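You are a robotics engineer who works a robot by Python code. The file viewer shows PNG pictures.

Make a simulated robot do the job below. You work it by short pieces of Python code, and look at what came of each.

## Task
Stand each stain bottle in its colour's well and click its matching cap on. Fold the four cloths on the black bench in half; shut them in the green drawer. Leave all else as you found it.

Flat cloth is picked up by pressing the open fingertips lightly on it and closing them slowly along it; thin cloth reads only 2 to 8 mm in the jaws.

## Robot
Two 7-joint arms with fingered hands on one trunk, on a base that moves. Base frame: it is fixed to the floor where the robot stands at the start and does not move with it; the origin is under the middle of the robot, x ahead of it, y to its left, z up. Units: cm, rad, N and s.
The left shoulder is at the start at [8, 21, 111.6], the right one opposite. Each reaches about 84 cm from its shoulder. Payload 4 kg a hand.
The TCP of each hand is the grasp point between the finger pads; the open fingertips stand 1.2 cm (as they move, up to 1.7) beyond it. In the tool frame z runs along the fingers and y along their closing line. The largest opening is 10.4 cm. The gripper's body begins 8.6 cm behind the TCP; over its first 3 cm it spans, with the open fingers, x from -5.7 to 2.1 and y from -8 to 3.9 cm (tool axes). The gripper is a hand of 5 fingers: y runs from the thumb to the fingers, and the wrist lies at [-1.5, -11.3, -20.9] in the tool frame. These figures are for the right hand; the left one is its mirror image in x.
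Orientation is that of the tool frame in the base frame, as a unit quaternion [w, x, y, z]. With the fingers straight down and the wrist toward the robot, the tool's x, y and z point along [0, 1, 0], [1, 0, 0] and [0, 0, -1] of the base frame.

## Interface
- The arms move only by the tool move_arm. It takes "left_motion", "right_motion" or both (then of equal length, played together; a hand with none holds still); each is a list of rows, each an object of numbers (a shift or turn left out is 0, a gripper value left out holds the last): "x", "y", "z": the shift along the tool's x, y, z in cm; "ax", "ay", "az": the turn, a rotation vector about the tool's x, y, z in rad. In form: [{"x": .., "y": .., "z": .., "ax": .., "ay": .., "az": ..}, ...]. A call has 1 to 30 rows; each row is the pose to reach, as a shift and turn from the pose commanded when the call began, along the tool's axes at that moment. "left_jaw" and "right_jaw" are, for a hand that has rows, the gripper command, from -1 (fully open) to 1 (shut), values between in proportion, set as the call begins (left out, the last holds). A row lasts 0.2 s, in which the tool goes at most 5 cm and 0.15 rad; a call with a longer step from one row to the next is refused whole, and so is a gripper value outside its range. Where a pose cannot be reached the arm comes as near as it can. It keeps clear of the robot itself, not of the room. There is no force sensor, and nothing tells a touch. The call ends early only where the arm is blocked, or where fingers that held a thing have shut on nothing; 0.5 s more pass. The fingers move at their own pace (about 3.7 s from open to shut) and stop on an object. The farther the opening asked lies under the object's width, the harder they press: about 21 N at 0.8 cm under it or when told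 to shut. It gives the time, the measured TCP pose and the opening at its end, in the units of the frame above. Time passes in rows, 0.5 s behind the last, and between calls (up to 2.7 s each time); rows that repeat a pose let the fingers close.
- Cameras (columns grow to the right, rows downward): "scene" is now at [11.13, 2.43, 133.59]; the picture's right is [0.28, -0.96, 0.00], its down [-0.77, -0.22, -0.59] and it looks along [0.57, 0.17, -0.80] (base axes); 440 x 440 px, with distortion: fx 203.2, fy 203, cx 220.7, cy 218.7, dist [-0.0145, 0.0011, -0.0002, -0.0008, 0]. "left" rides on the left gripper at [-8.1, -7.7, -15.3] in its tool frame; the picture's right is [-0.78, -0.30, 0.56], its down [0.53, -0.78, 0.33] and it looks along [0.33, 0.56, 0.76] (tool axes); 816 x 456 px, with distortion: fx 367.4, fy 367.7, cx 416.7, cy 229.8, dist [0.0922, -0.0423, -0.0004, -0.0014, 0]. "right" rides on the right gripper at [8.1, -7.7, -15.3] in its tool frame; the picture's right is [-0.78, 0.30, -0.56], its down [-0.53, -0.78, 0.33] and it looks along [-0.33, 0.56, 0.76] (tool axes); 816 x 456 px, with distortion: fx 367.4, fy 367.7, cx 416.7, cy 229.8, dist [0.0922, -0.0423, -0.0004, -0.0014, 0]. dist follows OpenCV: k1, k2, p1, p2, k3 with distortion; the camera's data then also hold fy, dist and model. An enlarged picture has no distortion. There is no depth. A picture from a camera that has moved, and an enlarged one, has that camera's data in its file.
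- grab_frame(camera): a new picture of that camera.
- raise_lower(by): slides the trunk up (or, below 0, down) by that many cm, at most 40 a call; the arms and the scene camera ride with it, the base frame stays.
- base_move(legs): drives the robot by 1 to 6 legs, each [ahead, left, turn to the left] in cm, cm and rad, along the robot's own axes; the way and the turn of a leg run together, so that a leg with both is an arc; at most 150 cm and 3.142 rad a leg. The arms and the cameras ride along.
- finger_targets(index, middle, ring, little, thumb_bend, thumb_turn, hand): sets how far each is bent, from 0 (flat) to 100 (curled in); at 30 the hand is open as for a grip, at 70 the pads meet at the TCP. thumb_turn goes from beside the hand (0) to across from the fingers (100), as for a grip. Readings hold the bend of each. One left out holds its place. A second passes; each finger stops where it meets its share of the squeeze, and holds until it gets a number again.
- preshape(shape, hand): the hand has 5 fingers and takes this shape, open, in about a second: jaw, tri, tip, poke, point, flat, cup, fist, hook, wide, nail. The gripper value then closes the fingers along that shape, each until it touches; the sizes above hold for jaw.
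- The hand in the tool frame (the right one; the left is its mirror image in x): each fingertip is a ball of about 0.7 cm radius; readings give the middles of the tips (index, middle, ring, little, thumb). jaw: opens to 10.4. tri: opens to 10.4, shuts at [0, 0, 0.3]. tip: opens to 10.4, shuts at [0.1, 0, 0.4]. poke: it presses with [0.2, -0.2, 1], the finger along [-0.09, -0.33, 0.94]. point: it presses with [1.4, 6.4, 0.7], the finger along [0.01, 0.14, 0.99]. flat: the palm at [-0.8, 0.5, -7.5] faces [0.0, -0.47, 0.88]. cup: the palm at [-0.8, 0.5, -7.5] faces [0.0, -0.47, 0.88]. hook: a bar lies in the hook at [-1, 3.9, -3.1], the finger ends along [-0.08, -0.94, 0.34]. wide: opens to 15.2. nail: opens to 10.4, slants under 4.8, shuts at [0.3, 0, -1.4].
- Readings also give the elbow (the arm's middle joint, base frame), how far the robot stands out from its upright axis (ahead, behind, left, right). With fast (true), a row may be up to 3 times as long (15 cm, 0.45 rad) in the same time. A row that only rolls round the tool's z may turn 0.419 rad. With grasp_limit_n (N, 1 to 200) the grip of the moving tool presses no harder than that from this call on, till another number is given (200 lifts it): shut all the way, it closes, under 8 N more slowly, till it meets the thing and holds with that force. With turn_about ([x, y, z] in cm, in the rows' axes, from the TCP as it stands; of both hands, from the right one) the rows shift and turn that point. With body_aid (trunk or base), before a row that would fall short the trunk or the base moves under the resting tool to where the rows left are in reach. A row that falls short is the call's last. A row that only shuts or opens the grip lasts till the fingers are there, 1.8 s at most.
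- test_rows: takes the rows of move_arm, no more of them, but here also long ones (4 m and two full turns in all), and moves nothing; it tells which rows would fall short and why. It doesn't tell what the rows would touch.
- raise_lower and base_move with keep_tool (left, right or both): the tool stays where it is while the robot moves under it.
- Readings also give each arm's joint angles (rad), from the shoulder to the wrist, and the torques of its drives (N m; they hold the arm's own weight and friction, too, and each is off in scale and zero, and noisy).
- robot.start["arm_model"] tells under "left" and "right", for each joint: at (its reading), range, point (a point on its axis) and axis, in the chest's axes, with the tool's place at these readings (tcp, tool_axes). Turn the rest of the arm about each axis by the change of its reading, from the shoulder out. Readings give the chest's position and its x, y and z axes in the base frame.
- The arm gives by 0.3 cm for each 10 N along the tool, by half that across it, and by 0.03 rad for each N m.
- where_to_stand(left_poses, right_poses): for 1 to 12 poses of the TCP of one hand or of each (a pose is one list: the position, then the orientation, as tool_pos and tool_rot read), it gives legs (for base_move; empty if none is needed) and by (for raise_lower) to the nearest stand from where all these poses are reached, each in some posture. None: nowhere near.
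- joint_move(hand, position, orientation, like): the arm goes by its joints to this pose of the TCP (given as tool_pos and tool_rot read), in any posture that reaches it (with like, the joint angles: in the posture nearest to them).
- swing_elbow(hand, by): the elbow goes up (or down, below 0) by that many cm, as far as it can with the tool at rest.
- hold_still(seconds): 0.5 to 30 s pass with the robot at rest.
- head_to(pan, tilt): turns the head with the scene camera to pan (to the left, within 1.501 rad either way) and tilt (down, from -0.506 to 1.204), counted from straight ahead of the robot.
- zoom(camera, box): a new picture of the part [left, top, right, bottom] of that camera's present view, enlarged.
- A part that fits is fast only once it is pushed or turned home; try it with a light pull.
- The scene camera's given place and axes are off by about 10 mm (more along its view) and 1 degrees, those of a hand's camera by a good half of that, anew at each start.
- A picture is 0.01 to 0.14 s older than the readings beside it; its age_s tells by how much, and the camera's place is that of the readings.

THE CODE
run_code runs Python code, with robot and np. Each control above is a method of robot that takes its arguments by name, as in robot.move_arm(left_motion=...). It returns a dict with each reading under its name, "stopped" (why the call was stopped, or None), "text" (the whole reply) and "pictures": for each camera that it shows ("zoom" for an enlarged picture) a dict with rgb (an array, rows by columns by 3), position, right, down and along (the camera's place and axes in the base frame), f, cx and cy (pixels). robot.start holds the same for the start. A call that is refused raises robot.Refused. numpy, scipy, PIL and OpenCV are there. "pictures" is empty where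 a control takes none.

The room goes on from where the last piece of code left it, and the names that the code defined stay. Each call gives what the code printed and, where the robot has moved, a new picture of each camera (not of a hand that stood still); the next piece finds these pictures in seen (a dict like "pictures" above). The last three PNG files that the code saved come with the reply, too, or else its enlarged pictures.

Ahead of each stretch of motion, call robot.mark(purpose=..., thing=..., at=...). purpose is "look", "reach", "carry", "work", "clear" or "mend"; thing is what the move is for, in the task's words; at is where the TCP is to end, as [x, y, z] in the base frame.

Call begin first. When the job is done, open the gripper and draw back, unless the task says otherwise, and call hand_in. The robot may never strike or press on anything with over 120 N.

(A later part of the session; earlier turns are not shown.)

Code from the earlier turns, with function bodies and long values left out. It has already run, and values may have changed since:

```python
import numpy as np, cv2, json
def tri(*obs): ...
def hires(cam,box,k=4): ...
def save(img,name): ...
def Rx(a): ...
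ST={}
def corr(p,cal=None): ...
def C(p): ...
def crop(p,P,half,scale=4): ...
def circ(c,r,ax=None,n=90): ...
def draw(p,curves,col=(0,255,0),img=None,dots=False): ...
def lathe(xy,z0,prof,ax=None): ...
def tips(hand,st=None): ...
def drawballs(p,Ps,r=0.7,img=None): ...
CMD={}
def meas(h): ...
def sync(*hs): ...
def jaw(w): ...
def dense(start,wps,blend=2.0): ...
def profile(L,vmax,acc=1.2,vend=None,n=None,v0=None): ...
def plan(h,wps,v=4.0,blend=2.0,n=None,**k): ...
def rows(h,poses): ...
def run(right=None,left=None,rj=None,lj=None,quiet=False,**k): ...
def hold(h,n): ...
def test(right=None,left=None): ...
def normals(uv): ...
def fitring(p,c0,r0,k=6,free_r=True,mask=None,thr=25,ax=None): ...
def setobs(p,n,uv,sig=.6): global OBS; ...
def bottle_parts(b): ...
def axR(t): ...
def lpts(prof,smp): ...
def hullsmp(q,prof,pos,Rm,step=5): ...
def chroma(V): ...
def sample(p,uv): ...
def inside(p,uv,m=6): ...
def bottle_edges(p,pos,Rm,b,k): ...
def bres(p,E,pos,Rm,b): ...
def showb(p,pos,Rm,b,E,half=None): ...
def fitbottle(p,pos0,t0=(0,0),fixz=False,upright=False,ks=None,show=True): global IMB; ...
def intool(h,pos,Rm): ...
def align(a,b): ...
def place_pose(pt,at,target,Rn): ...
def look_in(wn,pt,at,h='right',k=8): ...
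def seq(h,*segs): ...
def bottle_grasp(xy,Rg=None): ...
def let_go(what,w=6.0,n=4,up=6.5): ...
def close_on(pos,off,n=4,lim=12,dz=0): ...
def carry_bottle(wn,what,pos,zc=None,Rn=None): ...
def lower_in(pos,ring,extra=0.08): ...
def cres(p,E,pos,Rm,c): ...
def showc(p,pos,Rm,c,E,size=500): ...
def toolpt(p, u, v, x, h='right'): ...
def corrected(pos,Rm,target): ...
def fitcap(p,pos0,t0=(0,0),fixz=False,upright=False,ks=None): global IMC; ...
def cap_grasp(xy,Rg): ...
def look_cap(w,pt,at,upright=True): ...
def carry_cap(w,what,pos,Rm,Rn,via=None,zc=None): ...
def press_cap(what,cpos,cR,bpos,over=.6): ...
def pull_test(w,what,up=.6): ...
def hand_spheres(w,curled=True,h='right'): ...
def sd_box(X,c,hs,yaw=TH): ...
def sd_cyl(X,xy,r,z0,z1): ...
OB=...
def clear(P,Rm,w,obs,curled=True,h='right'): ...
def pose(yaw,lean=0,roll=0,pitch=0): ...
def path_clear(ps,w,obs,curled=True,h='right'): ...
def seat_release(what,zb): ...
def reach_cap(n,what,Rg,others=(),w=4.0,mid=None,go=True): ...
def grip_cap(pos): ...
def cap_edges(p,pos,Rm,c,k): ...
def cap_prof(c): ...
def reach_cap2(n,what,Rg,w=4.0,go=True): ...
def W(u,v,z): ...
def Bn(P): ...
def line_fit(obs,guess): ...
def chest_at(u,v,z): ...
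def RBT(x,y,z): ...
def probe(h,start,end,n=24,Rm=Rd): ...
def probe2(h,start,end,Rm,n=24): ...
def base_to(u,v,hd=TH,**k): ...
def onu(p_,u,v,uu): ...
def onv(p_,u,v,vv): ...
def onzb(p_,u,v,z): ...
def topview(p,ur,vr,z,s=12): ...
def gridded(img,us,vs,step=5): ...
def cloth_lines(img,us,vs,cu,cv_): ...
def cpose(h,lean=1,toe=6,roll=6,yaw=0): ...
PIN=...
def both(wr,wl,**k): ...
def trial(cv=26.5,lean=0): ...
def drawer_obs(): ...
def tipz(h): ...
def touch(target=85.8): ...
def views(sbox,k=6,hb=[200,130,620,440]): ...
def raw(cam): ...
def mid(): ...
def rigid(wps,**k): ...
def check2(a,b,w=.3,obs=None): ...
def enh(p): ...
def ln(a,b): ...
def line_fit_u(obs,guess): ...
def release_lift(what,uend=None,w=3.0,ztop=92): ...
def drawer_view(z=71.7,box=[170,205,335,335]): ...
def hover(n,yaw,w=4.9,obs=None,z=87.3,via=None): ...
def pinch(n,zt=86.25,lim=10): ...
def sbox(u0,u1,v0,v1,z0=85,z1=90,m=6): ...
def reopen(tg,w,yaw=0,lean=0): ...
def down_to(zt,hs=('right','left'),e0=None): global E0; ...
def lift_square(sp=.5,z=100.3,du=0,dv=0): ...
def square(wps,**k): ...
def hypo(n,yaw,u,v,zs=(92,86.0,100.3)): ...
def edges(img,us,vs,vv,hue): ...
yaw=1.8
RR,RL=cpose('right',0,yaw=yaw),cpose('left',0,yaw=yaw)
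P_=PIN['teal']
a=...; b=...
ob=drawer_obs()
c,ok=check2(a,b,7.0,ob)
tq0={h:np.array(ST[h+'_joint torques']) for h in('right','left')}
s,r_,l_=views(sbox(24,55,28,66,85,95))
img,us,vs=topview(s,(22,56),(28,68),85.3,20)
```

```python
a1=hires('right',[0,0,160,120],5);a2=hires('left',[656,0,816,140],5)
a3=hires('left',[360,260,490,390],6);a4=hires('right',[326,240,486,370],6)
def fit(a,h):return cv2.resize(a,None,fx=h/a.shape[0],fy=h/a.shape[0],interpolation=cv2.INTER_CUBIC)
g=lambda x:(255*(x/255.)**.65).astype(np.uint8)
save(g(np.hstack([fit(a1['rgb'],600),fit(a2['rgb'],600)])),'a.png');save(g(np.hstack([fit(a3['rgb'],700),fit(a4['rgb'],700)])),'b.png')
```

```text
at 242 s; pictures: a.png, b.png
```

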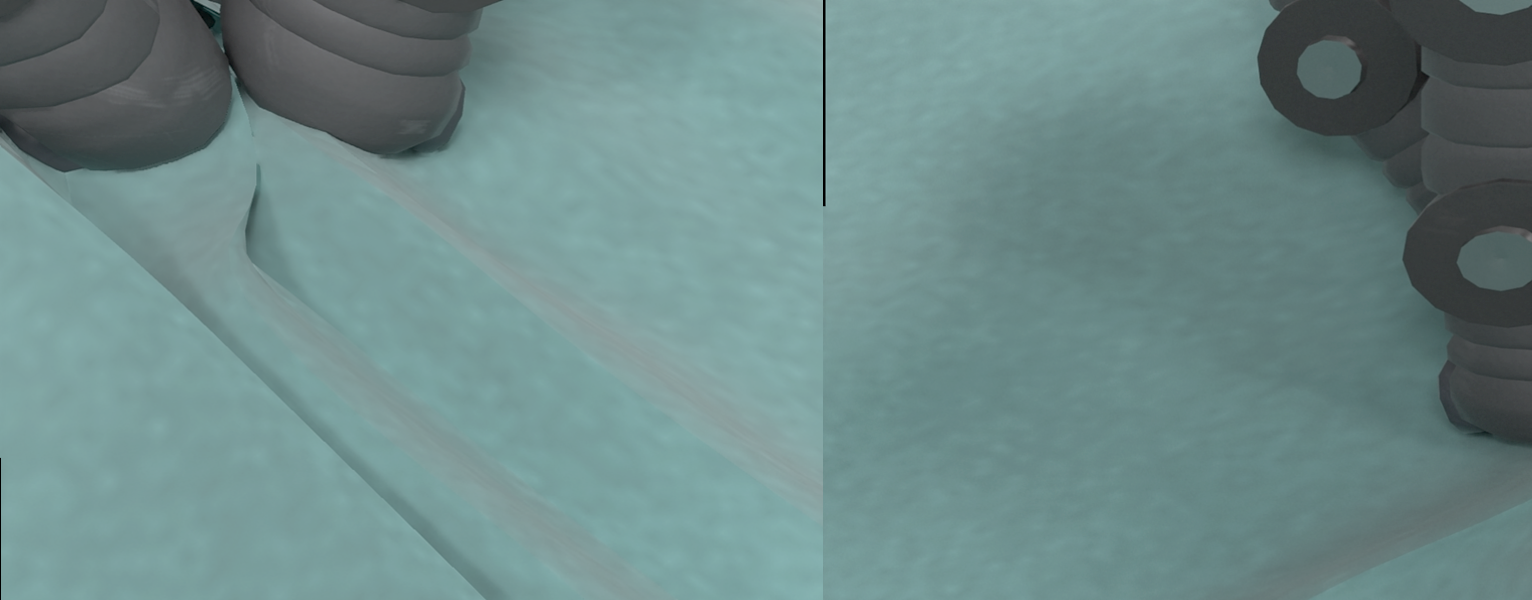

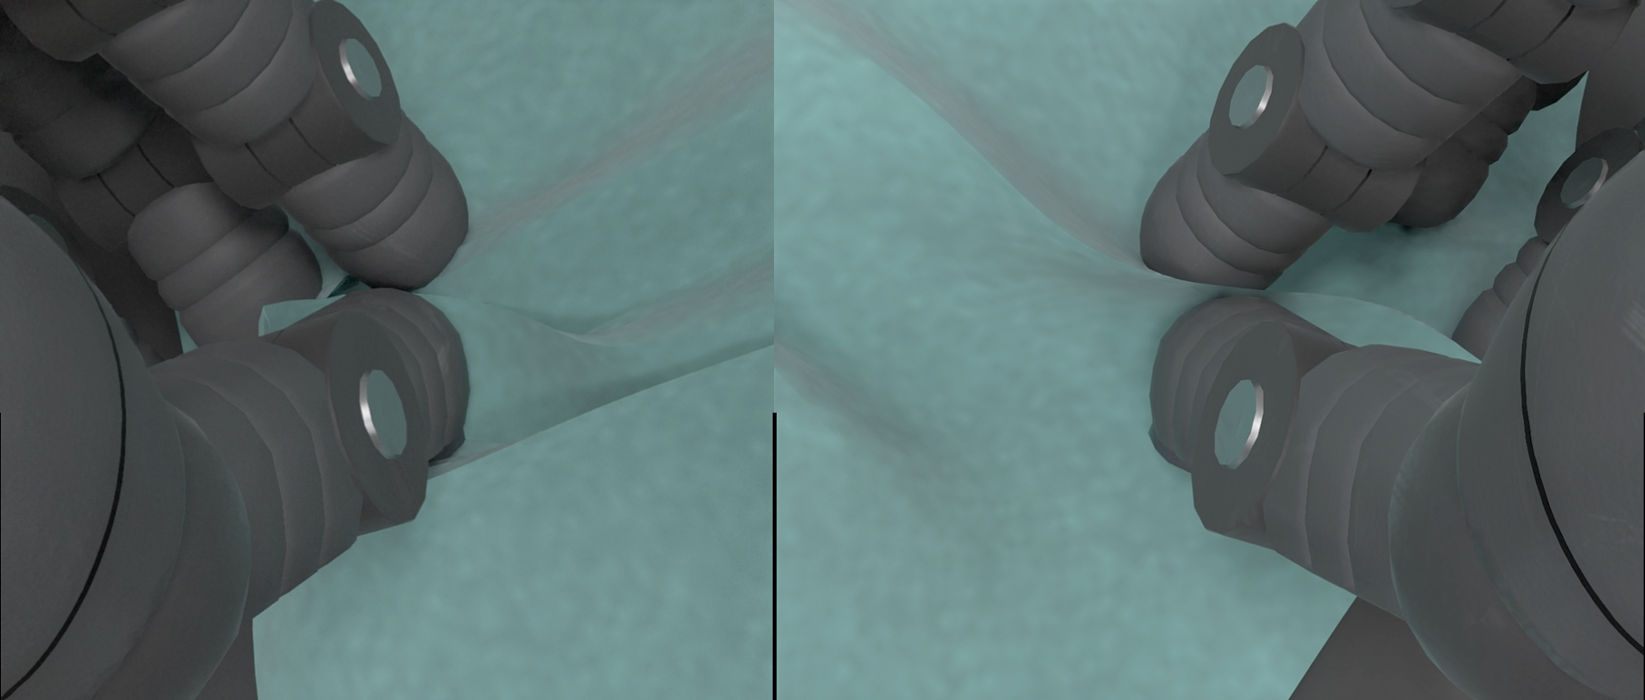

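```python
robot.mark(purpose='work',thing='teal cloth (lift its middle line so that it folds in half)',at=(CMD['right'][0]+[0,0,14]).tolist())
m=mid()
a,b=rigid([(m[0],m[1],m[2]+4.5)],v=1.0,v0=.4,vend=.8)
run(a,b)
s,r_,l_=views(sbox(24,55,28,66,85,95))
```

```text
right err [ 0.01 -0.02  0.05] [-0.16  0.01  0.06] rows 5
left err [-0.07 -0.01  0.01] [-0.08 -0.03  0.01] rows 5
t 243.6 stopped None base [15.11, 30.05, 0.067] chest [15.77, 30.23, 122.54]
right [87.43, 31.21, 90.66] [-0.033, 0.63, 0.775, 0.039] w 0.98 bend [70.0, 61.0, 70.0, 54.0, 66.0, 100.0] 
  tips [[0.77, 0.35, 0.36], [-1.15, 2.03, 0.15], [-2.67, 0.59, 0.14], [-4.3, 3.03, -1.2], [-0.09, -0.94, 0.18]] 
  q [-0.209, 1.019, -0.052, 0.695, 0.065, -1.037, 0.133] elbow [48.3, 16.2, 105.1] tau [0.29, 17.05, 0.49, 5.38, 0.03, 1.0, -0.03]
left [86.77, 50.83, 90.69] [0.044, 0.708, 0.704, -0.03] w 0.0 bend [71.0, 71.0, 72.0, 72.0, 71.0, 100.0] 
  tips [[-0.66, 0.29, 0.41], [1.22, 0.5, 0.43], [2.73, 0.01, 0.05], [4.33, 0.18, -1.2], [0.03, -0.43, 0.16]] 
  q [0.387, 1.276, -1.405, 0.785, 1.087, -0.815, 0.424] elbow [46.9, 65.9, 113.5] tau [0.33, 17.62, 3.69, 2.33, -0.25, 0.76, 0.04]
at 245 s; pictures: scene, right, left, b.png, a.png
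```

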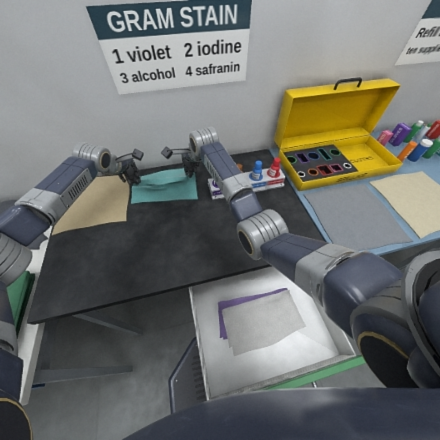

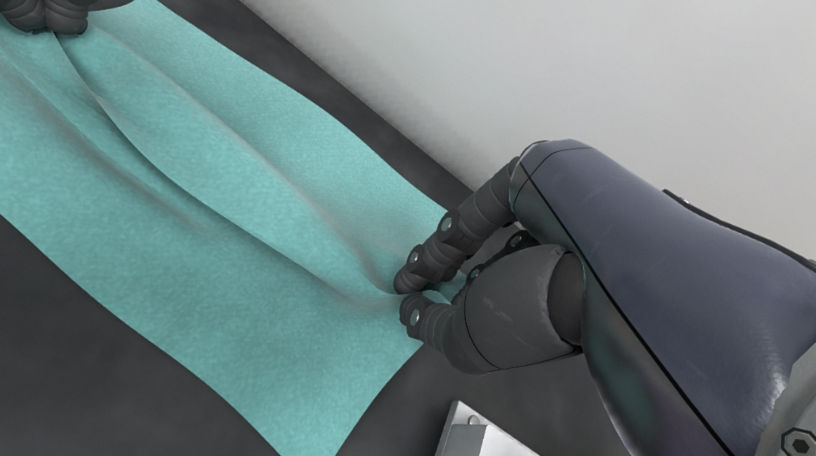

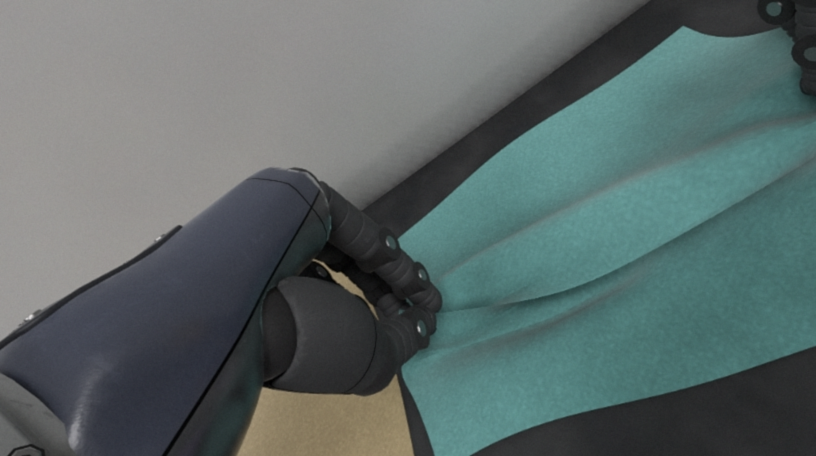

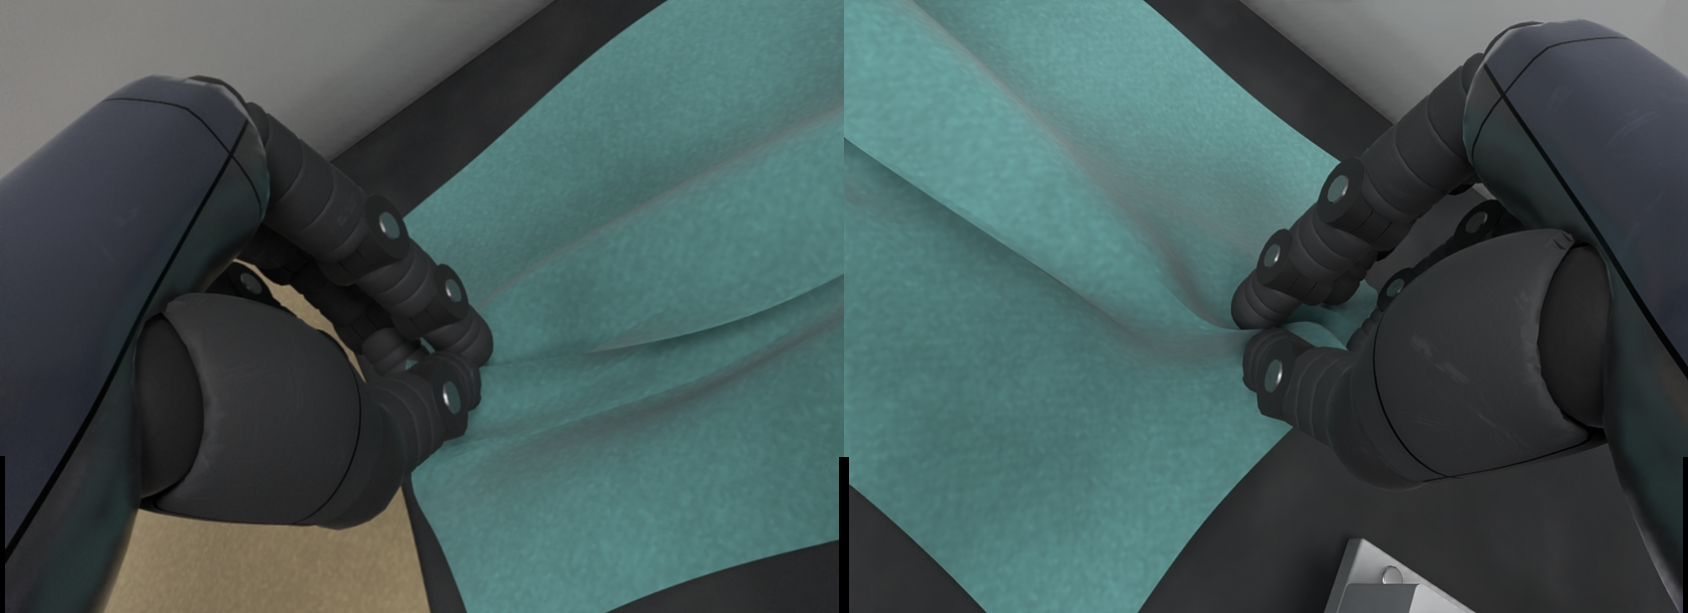

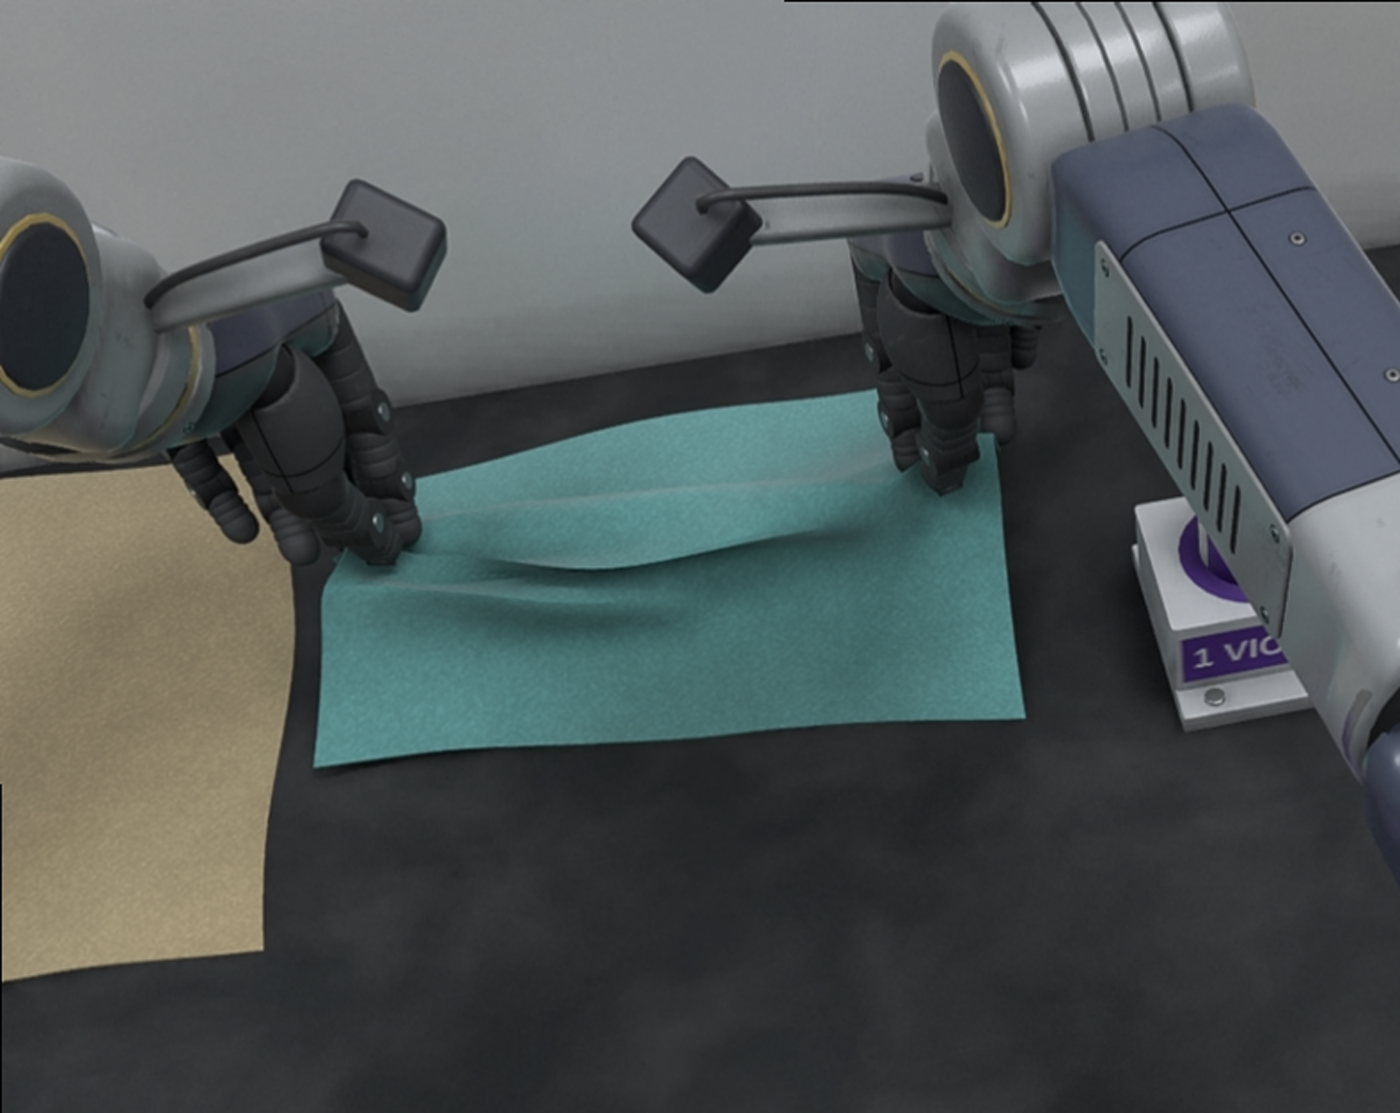

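```python
lift_square(.6,100.3,du=-.5)
s,r_,l_=views(sbox(30,50,30,66,85,104),hb=[60,60,620,456])
```

```text
{} {}
every row is in reach 7
right err [-0.01  0.04  0.06] [ 0.08  0.04 -0.06] rows 7
left err [-0.03  0.02 -0.01] [-0.1  -0.05 -0.  ] rows 7
t 246.4 stopped None base [15.11, 30.05, 0.067] chest [15.77, 30.26, 122.45]
right [87.31, 30.96, 100.36] [-0.037, 0.643, 0.764, 0.038] w 0.96 bend [70.0, 61.0, 70.0, 60.0, 67.0, 100.0] 
  tips [[0.77, 0.35, 0.36], [-1.15, 2.03, 0.15], [-2.67, 0.59, 0.14], [-4.36, 2.27, -1.24], [-0.12, -0.81, 0.21]] 
  q [-0.211, 1.15, -0.051, 0.794, 0.045, -1.276, 0.178] elbow [50.2, 16.8, 108.4] tau [0.74, 16.99, 0.22, 5.49, -0.29, 0.77, -0.03]
left [85.91, 51.1, 100.29] [0.041, 0.719, 0.693, -0.034] w 0.0 bend [71.0, 71.0, 72.0, 72.0, 71.0, 100.0] 
  tips [[-0.66, 0.29, 0.41], [1.22, 0.5, 0.43], [2.73, 0.01, 0.05], [4.33, 0.18, -1.2], [0.03, -0.43, 0.16]] 
  q [0.445, 1.428, -1.337, 0.908, 1.169, -1.009, 0.403] elbow [46.9, 67.7, 117.7] tau [0.34, 17.98, 4.65, 1.04, -0.34, 0.62, 0.0]
at 247 s; pictures: scene, right, left, a.png
```

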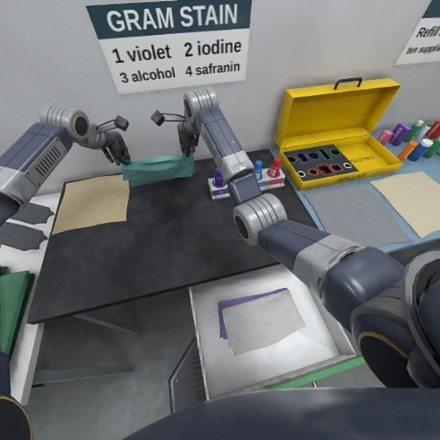

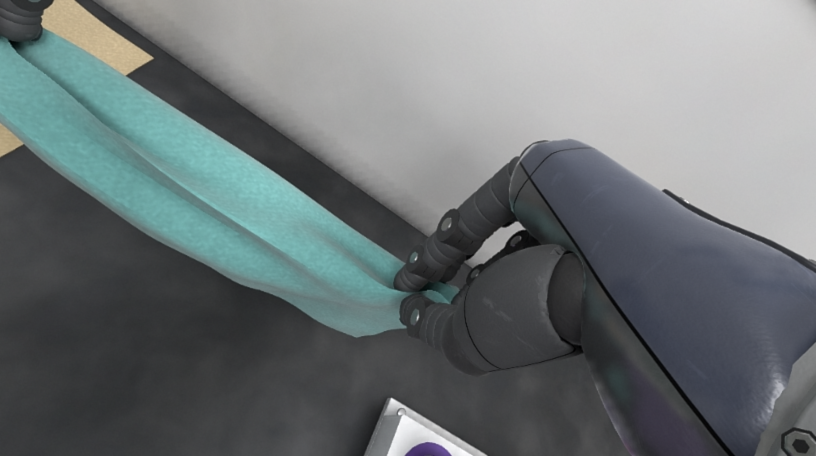

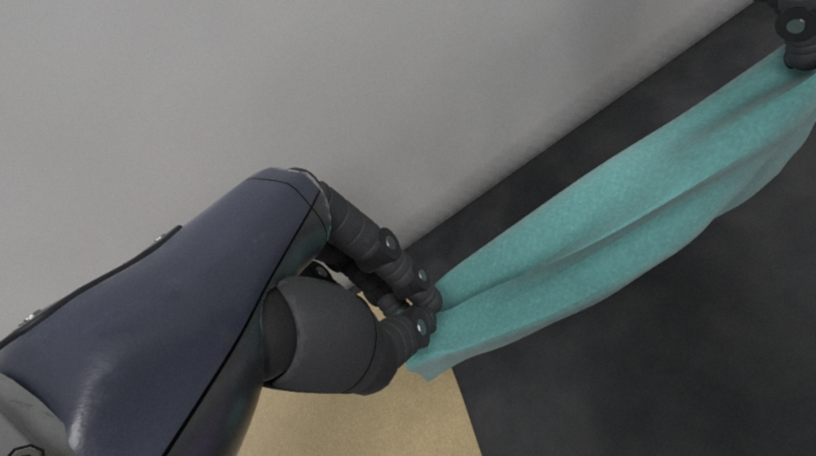

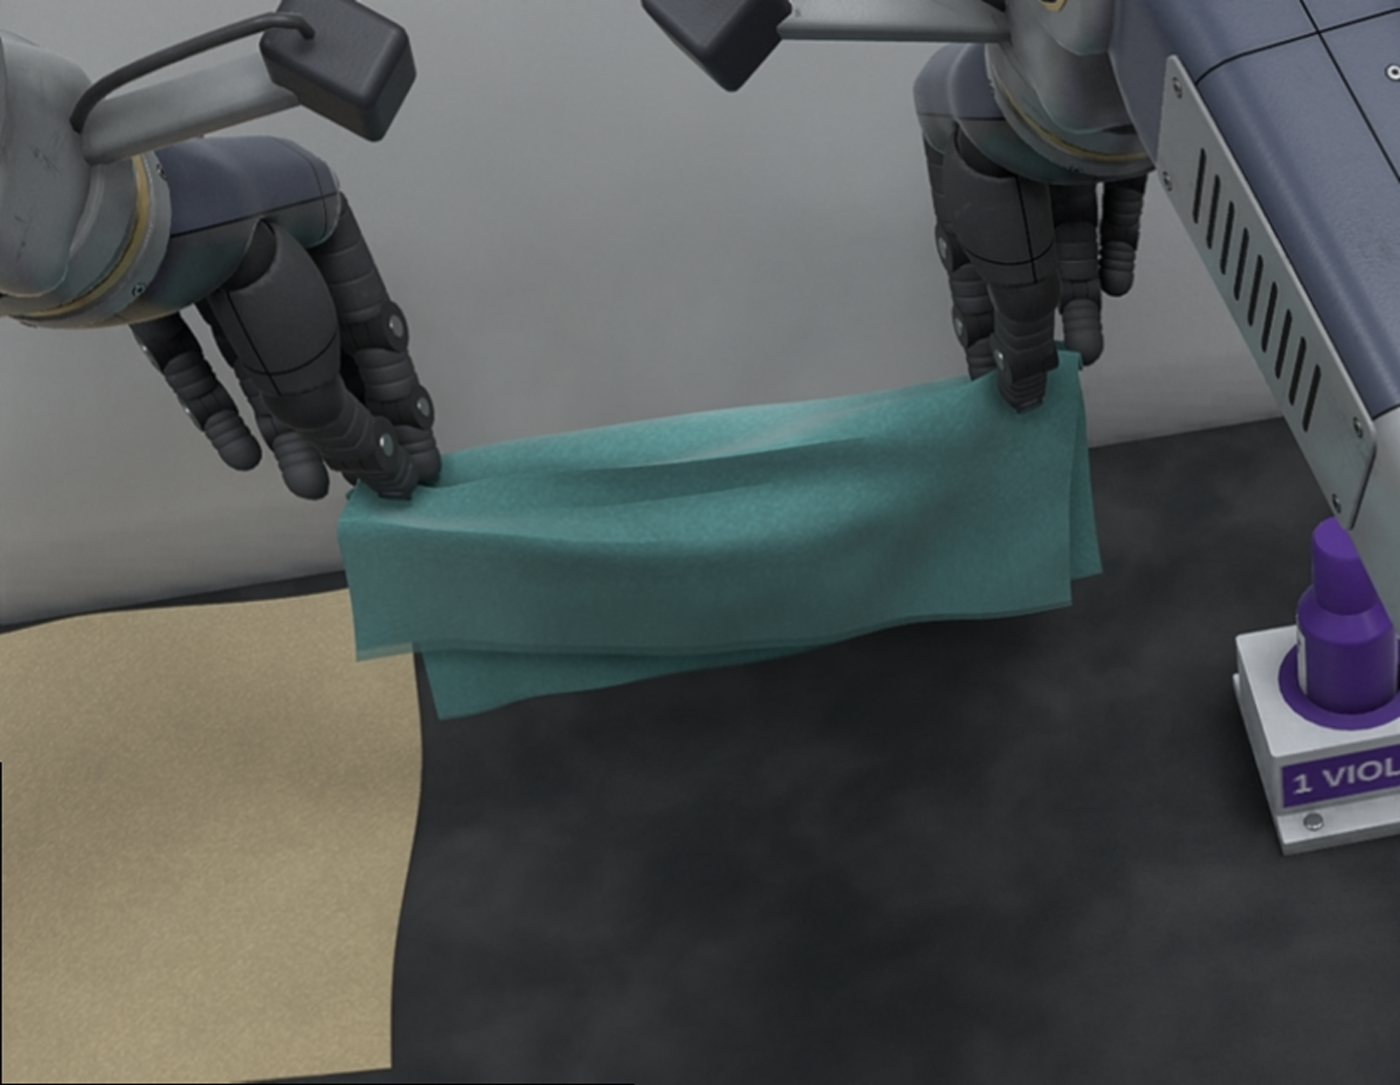

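```python
sc=min(2.5,1400/s['rgb'].shape[1]);print(sc,s['rgb'].shape)
def rayat(p,px,u=None,z=None,v=None):
    c=C(p);d=c['along']+np.array(c['right'])*(px[0]-c['cx'])/c['f']+np.array(c['down'])*(px[1]-c['cy'])/c['f']
    o=Bn(np.array(c['position']));dd=Bn(np.array(c['position'])+d)-o
    k,val=(0,u) if u is not None else ((1,v) if v is not None else (2,z))
    return o+dd*(val-o[k])/dd[k]
print(C(s).keys())
for nm,px in dict(nl=(357,660),fl=(440,718),nr=(1070,605),fr=(1101,572),nltop=(340,520),nrtop=(1080,352)).items():
    print(nm,[rayat(s,np.array(px)/sc,u=u) for u in(38,40,42)])
a3=hires('left',[370,270,520,420],6);a4=hires('right',[0,0,200,200],4)
save(g(np.hstack([fit(a3['rgb'],800),fit(a4['rgb'],800)])),'b.png')
```

```text
1.728395061728395 (628, 810, 3)
dict_keys(['rgb', 'position', 'right', 'down', 'along', 'f', 'cx', 'cy', 'cam'])
nl [array([38.  , 62.17, 94.11]), array([40.  , 62.88, 92.38]), array([42.  , 63.6 , 90.65])]
fl [array([38.  , 60.56, 90.91]), array([40.  , 61.22, 89.07]), array([42.  , 61.88, 87.23])]
nr [array([38.  , 38.04, 91.17]), array([40.  , 37.93, 89.34]), array([42.  , 37.82, 87.51])]
fr [array([38.  , 36.75, 92.48]), array([40.  , 36.6 , 90.69]), array([42.  , 36.44, 88.91])]
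nltop [array([38.  , 60.5 , 99.84]), array([40.  , 61.16, 98.31]), array([42.  , 61.82, 96.78])]
nrtop [array([ 38.  ,  36.45, 101.85]), array([ 40.  ,  36.29, 100.38]), array([42.  , 36.12, 98.92])]
at 247 s; pictures: b.png
```

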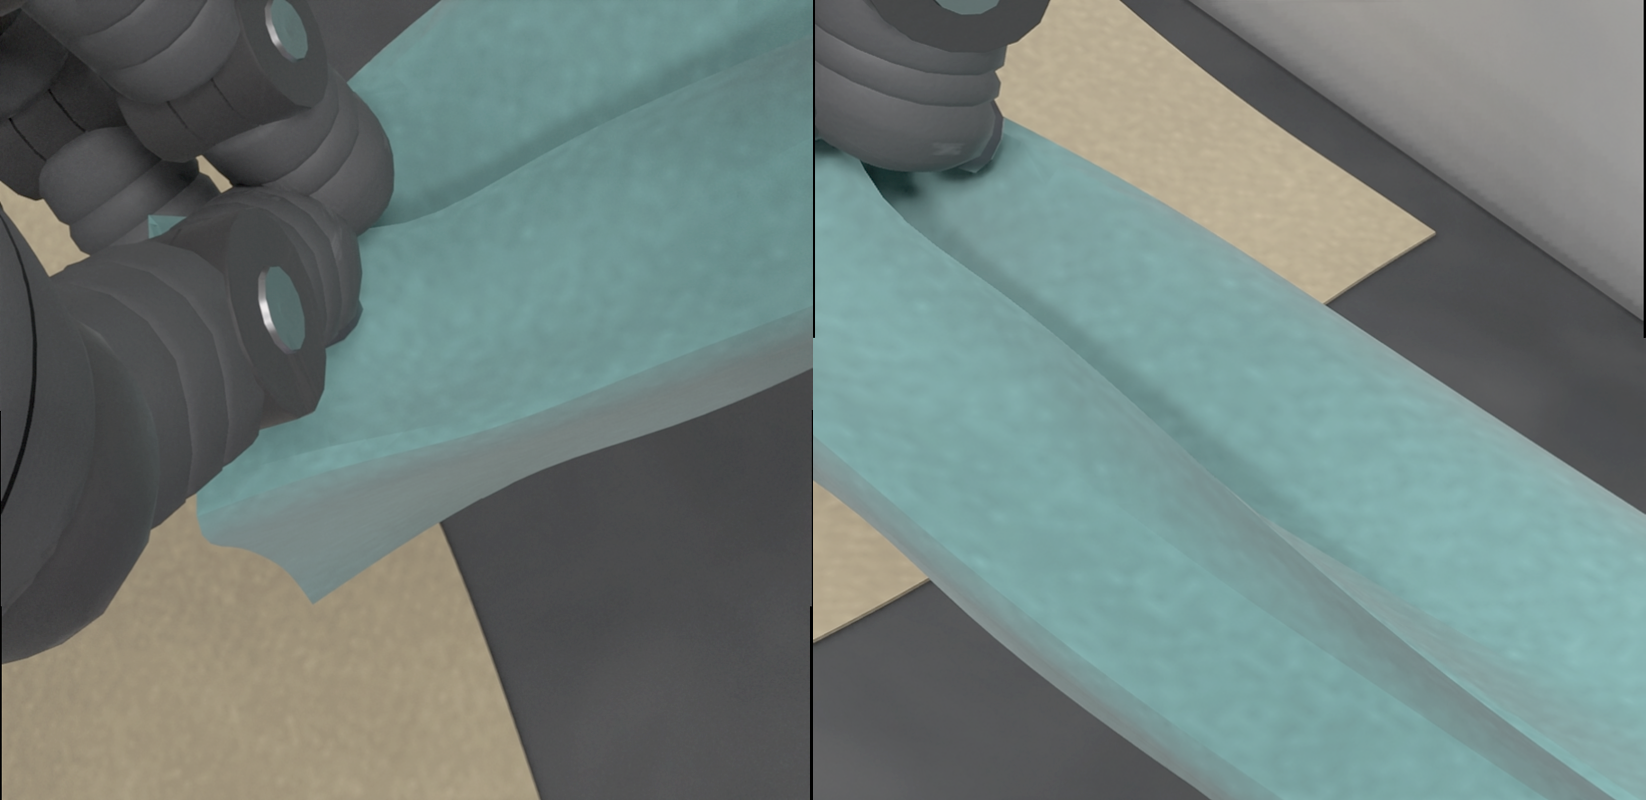

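```python
S0=s;M0=(meas('right')[0]+meas('left')[0])/2;PX0={k:np.array(v)/sc for k,v in dict(nl=(357,660),fl=(440,718),nr=(1070,605),fr=(1101,572)).items()}
k3=800/a3['rgb'].shape[0]
P,e=tri((C(S0),*PX0['nl']),(C(a3),313/k3,603/k3));print('near-left',Bn(P),e)
robot.mark(purpose='carry',thing='folded teal cloth',at=W(-11,17.5,74.3).tolist())
m=mid();print(m)
a,b=square([(26,m[1],100.6),(19,m[1]-5.5,100.6)],v=3,blend=5,acc=.6,v0=.5,vend=.5)
ob=drawer_obs();ob.update({k:OB[k] for k in('wall','rack','b1','b2')})
c,ok=check2(a,b,.3,ob);assert ok
run(a,b)
s,r_,l_=views(sbox(10,30,24,62,85,104),hb=[60,60,620,456]);sc=min(2.5,1400/s['rgb'].shape[1]);print(sc)
```

```text
near-left [38.56 62.38 93.63] [0.02 0.02]
[ 39.92  48.6  100.3 ]
{} {}
every row is in reach 13
right err [-0.01  0.02  0.01] [ 0.08  0.05 -0.23] rows 13
left err [-0.01  0.02  0.04] [-0.1  -0.05 -0.  ] rows 13
t 250.5 stopped None base [15.11, 30.05, 0.067] chest [15.63, 30.22, 122.52]
right [66.8, 24.03, 100.61] [-0.037, 0.644, 0.763, 0.038] w 0.91 bend [70.0, 61.0, 70.0, 67.0, 68.0, 100.0] 
  tips [[0.77, 0.35, 0.36], [-1.15, 2.03, 0.15], [-2.67, 0.59, 0.14], [-4.24, 1.3, -1.16], [-0.12, -0.81, 0.21]] 
  q [-0.171, 0.593, -0.047, 1.874, 0.042, -1.801, 0.171] elbow [39.4, 13.1, 96.5] tau [0.8, 10.87, 0.66, 3.37, -0.35, 0.78, -0.03]
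left [65.43, 44.2, 100.64] [0.041, 0.719, 0.693, -0.034] w 0.0 bend [71.0, 71.0, 72.0, 72.0, 71.0, 100.0] 
  tips [[-0.66, 0.29, 0.41], [1.22, 0.5, 0.43], [2.73, 0.01, 0.05], [4.33, 0.18, -1.2], [0.03, -0.43, 0.16]] 
  q [0.77, 1.367, -1.471, 1.89, 0.895, -1.292, 1.065] elbow [40.2, 74.7, 116.2] tau [0.52, 11.36, 5.16, 0.55, -0.69, 0.28, -0.11]
1.4056224899598393
at 251 s; pictures: scene, right, left, a.png
```

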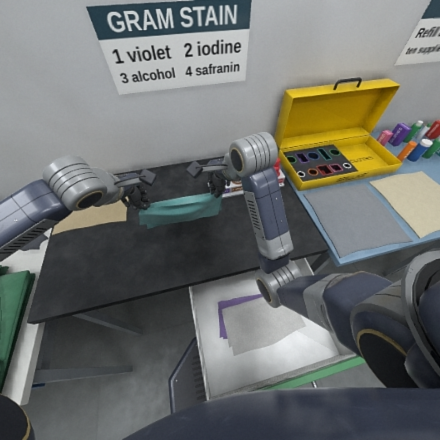

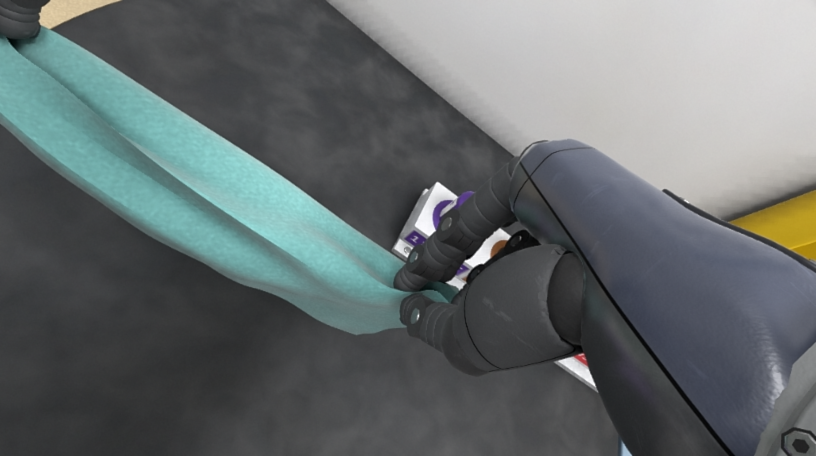

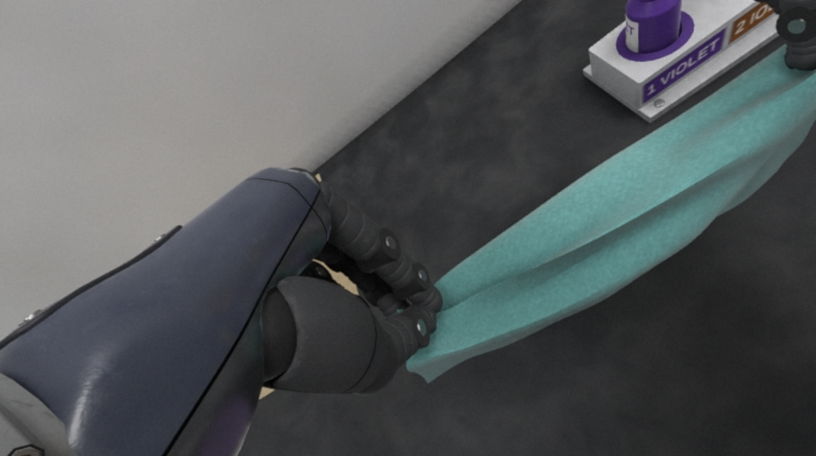

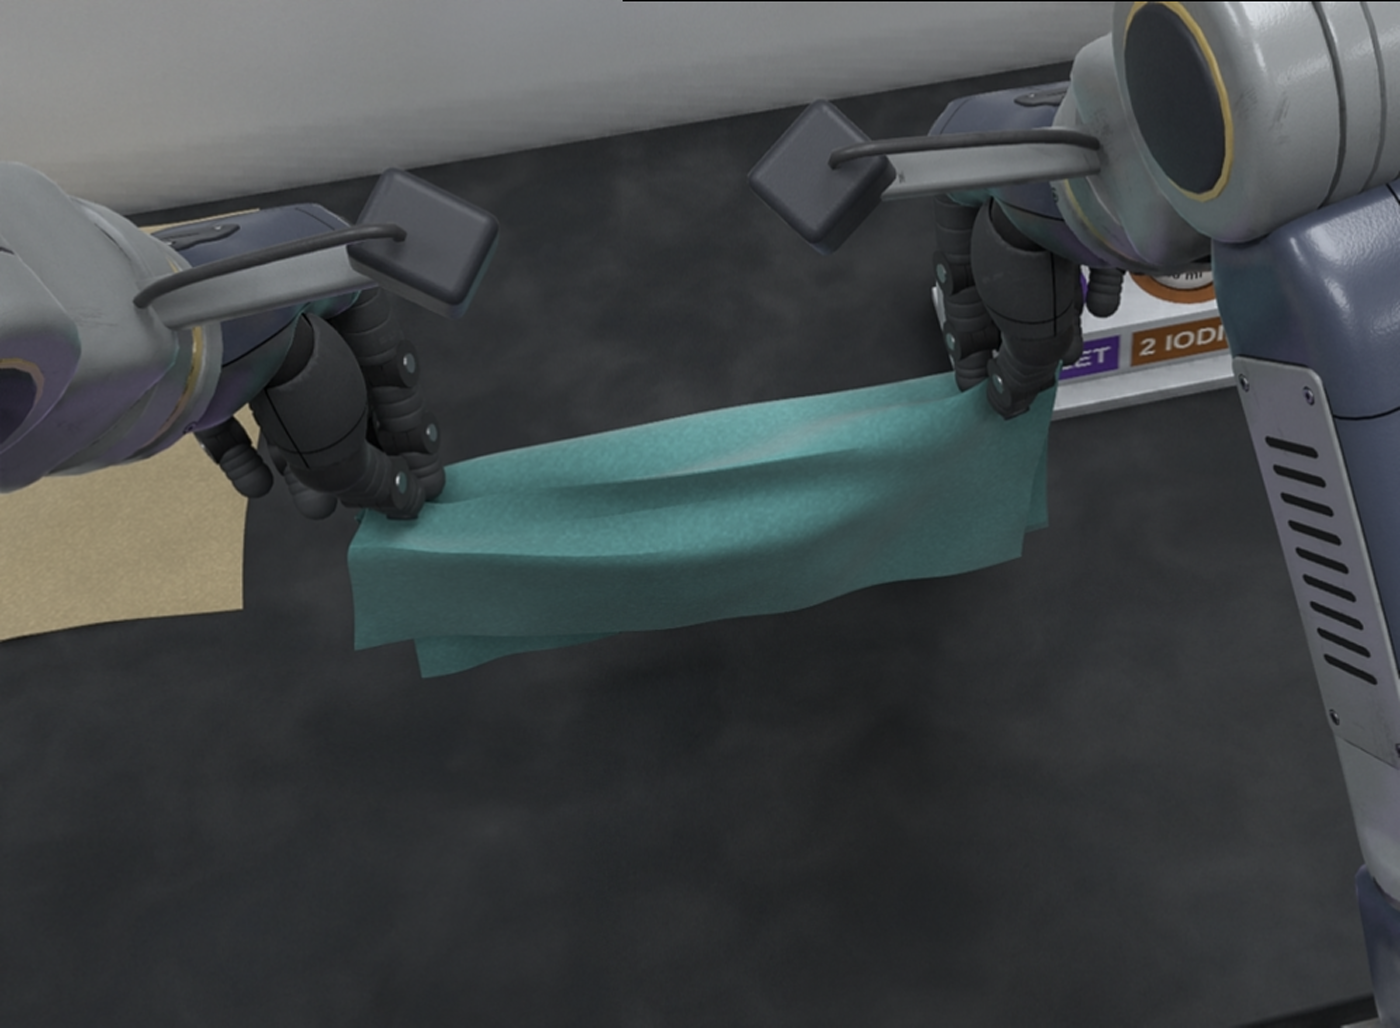

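```python
S1=s;M1=(meas('right')[0]+meas('left')[0])/2
PX1={k:np.array(v)/sc for k,v in dict(nl=(356,650),fl=(423,678),nr=(1021,556),fr=(1048,526)).items()}
c0=dict(C(S0));c0['position']=np.array(c0['position'])+M1-M0
HANG={}
for k in PX1:
    P,e=tri((c0,*PX0[k]),(C(S1),*PX1[k]));HANG[k]=Bn(P)-Bn(M1);print(k,HANG[k],e)
print(Bn(meas('left')[0])-Bn(M1),Bn(meas('right')[0])-Bn(M1))
```

```text
nl [-1.35 13.74 -6.7 ] [0. 0.]
fl [  0.3   12.7  -11.46] [0.04 0.04]
nr [ -0.1  -10.72 -10.8 ] [0.03 0.03]
fr [  0.63 -12.05 -10.13] [0.03 0.03]
[ 0.   10.11  0.02] [ -0.   -10.11  -0.02]
at 251 s; pictures: none, as the robot has not moved
```

```python
r=base_to(-56,29)
print(mid())
UH=-22.0;ZF=71.4;VM=26.2
def lr(Lp,Rp,L=20.2,**k):
    """waypoints (du,h[,dv]) of each TCP counted from the hem line on the drawer floor; the hands keep their distance"""
    wl=[];wr=[]
    for l,r in zip(Lp,Rp):
        d=np.sqrt(L**2-(l[0]-r[0])**2-(l[1]-r[1])**2);dv=l[2] if len(l)>2 else 0
        wl.append((W(UH+l[0],VM+dv+d/2,ZF+l[1]),cpose('left',0)));wr.append((W(UH+r[0],VM+dv-d/2,ZF+r[1]),cpose('right',0)))
    return both(wr,wl,**k)
a,b=lr([(10,27),(1,19),(-.3,13)],[(10,27),(1,19.3),(0,13.8)],v=3,blend=5,acc=.6,v0=.5,vend=.5)
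print(check2(a,b))
```

```text
base [-56.65  29.  ] 0.062 None t 253.8
[ -5.5   29.36 100.62]
{} {}
every row is in reach 14
(9, True)
at 254 s; pictures: scene, right, left
```

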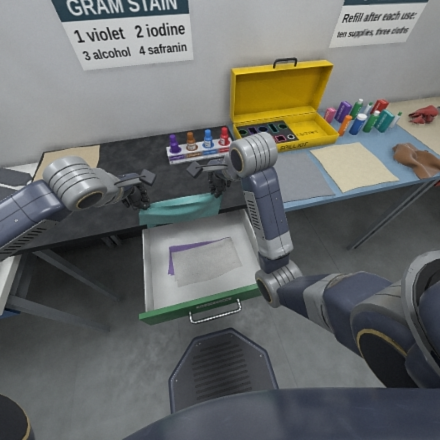

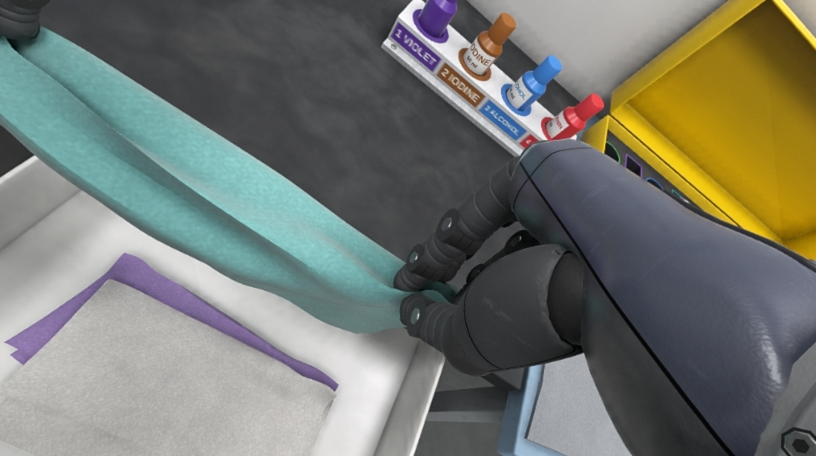

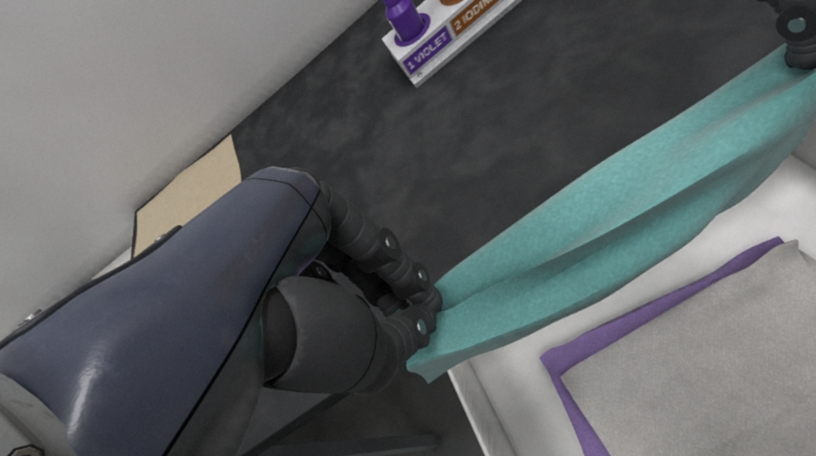

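```python
a,b=lr([(10,27),(0.5,19),(-.8,13)],[(10,27),(0.5,19.3),(-.8,13.8)],v=3,blend=5,acc=.6,v0=.5,vend=.8)
sv=dict(CMD);CMD['right'],CMD['left']=a[-1],b[-1]
a2,b2=lr([(0,11.5),(2.4,9.3)],[(0,12.3),(2.2,10.4)],v=1,blend=1,v0=.8,vend=.4)
CMD.update(sv);a+=a2;b+=b2
c,ok=check2(a,b);assert ok and c>.8
run(a,b)
s,r_,l_=views(sbox(-30,-8,8,44,71,84),hb=[60,60,620,456]);sc=min(2.5,1400/s['rgb'].shape[1]);print(sc)
```

```text
{} {}
every row is in reach 19
right err [ 0.03  0.04 -0.02] [ 0.08  0.06 -0.39] rows 19
left err [ 0.03 -0.02 -0.03] [-0.1  -0.06 -0.17] rows 19
t 259.8 stopped None base [-8.38, 14.88, 0.062] chest [-8.0, 14.94, 122.51]
right [29.28, 4.57, 81.78] [-0.037, 0.645, 0.762, 0.038] w 0.91 bend [70.0, 61.0, 70.0, 70.0, 68.0, 100.0] 
  tips [[0.77, 0.35, 0.36], [-1.15, 2.03, 0.15], [-2.67, 0.59, 0.14], [-4.16, 0.91, -1.28], [-0.12, -0.81, 0.21]] 
  q [-0.148, -0.314, -0.038, 2.079, 0.031, -1.101, 0.105] elbow [-9.9, -8.0, 94.6] tau [0.64, 1.06, 0.75, 5.58, -0.27, 0.92, -0.05]
left [28.11, 24.65, 80.67] [0.041, 0.72, 0.692, -0.034] w 0.0 bend [71.0, 71.0, 72.0, 72.0, 71.0, 100.0] 
  tips [[-0.66, 0.29, 0.41], [1.22, 0.5, 0.43], [2.73, 0.01, 0.05], [4.33, 0.18, -1.2], [0.03, -0.43, 0.16]] 
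  q [0.876, 0.99, -2.248, 2.007, 0.052, -1.157, 1.614] elbow [12.5, 58.0, 107.1] tau [0.08, 7.91, 3.48, 3.65, -0.66, -0.2, -0.1]
1.6990291262135921
at 260 s; pictures: scene, right, left, a.png
```

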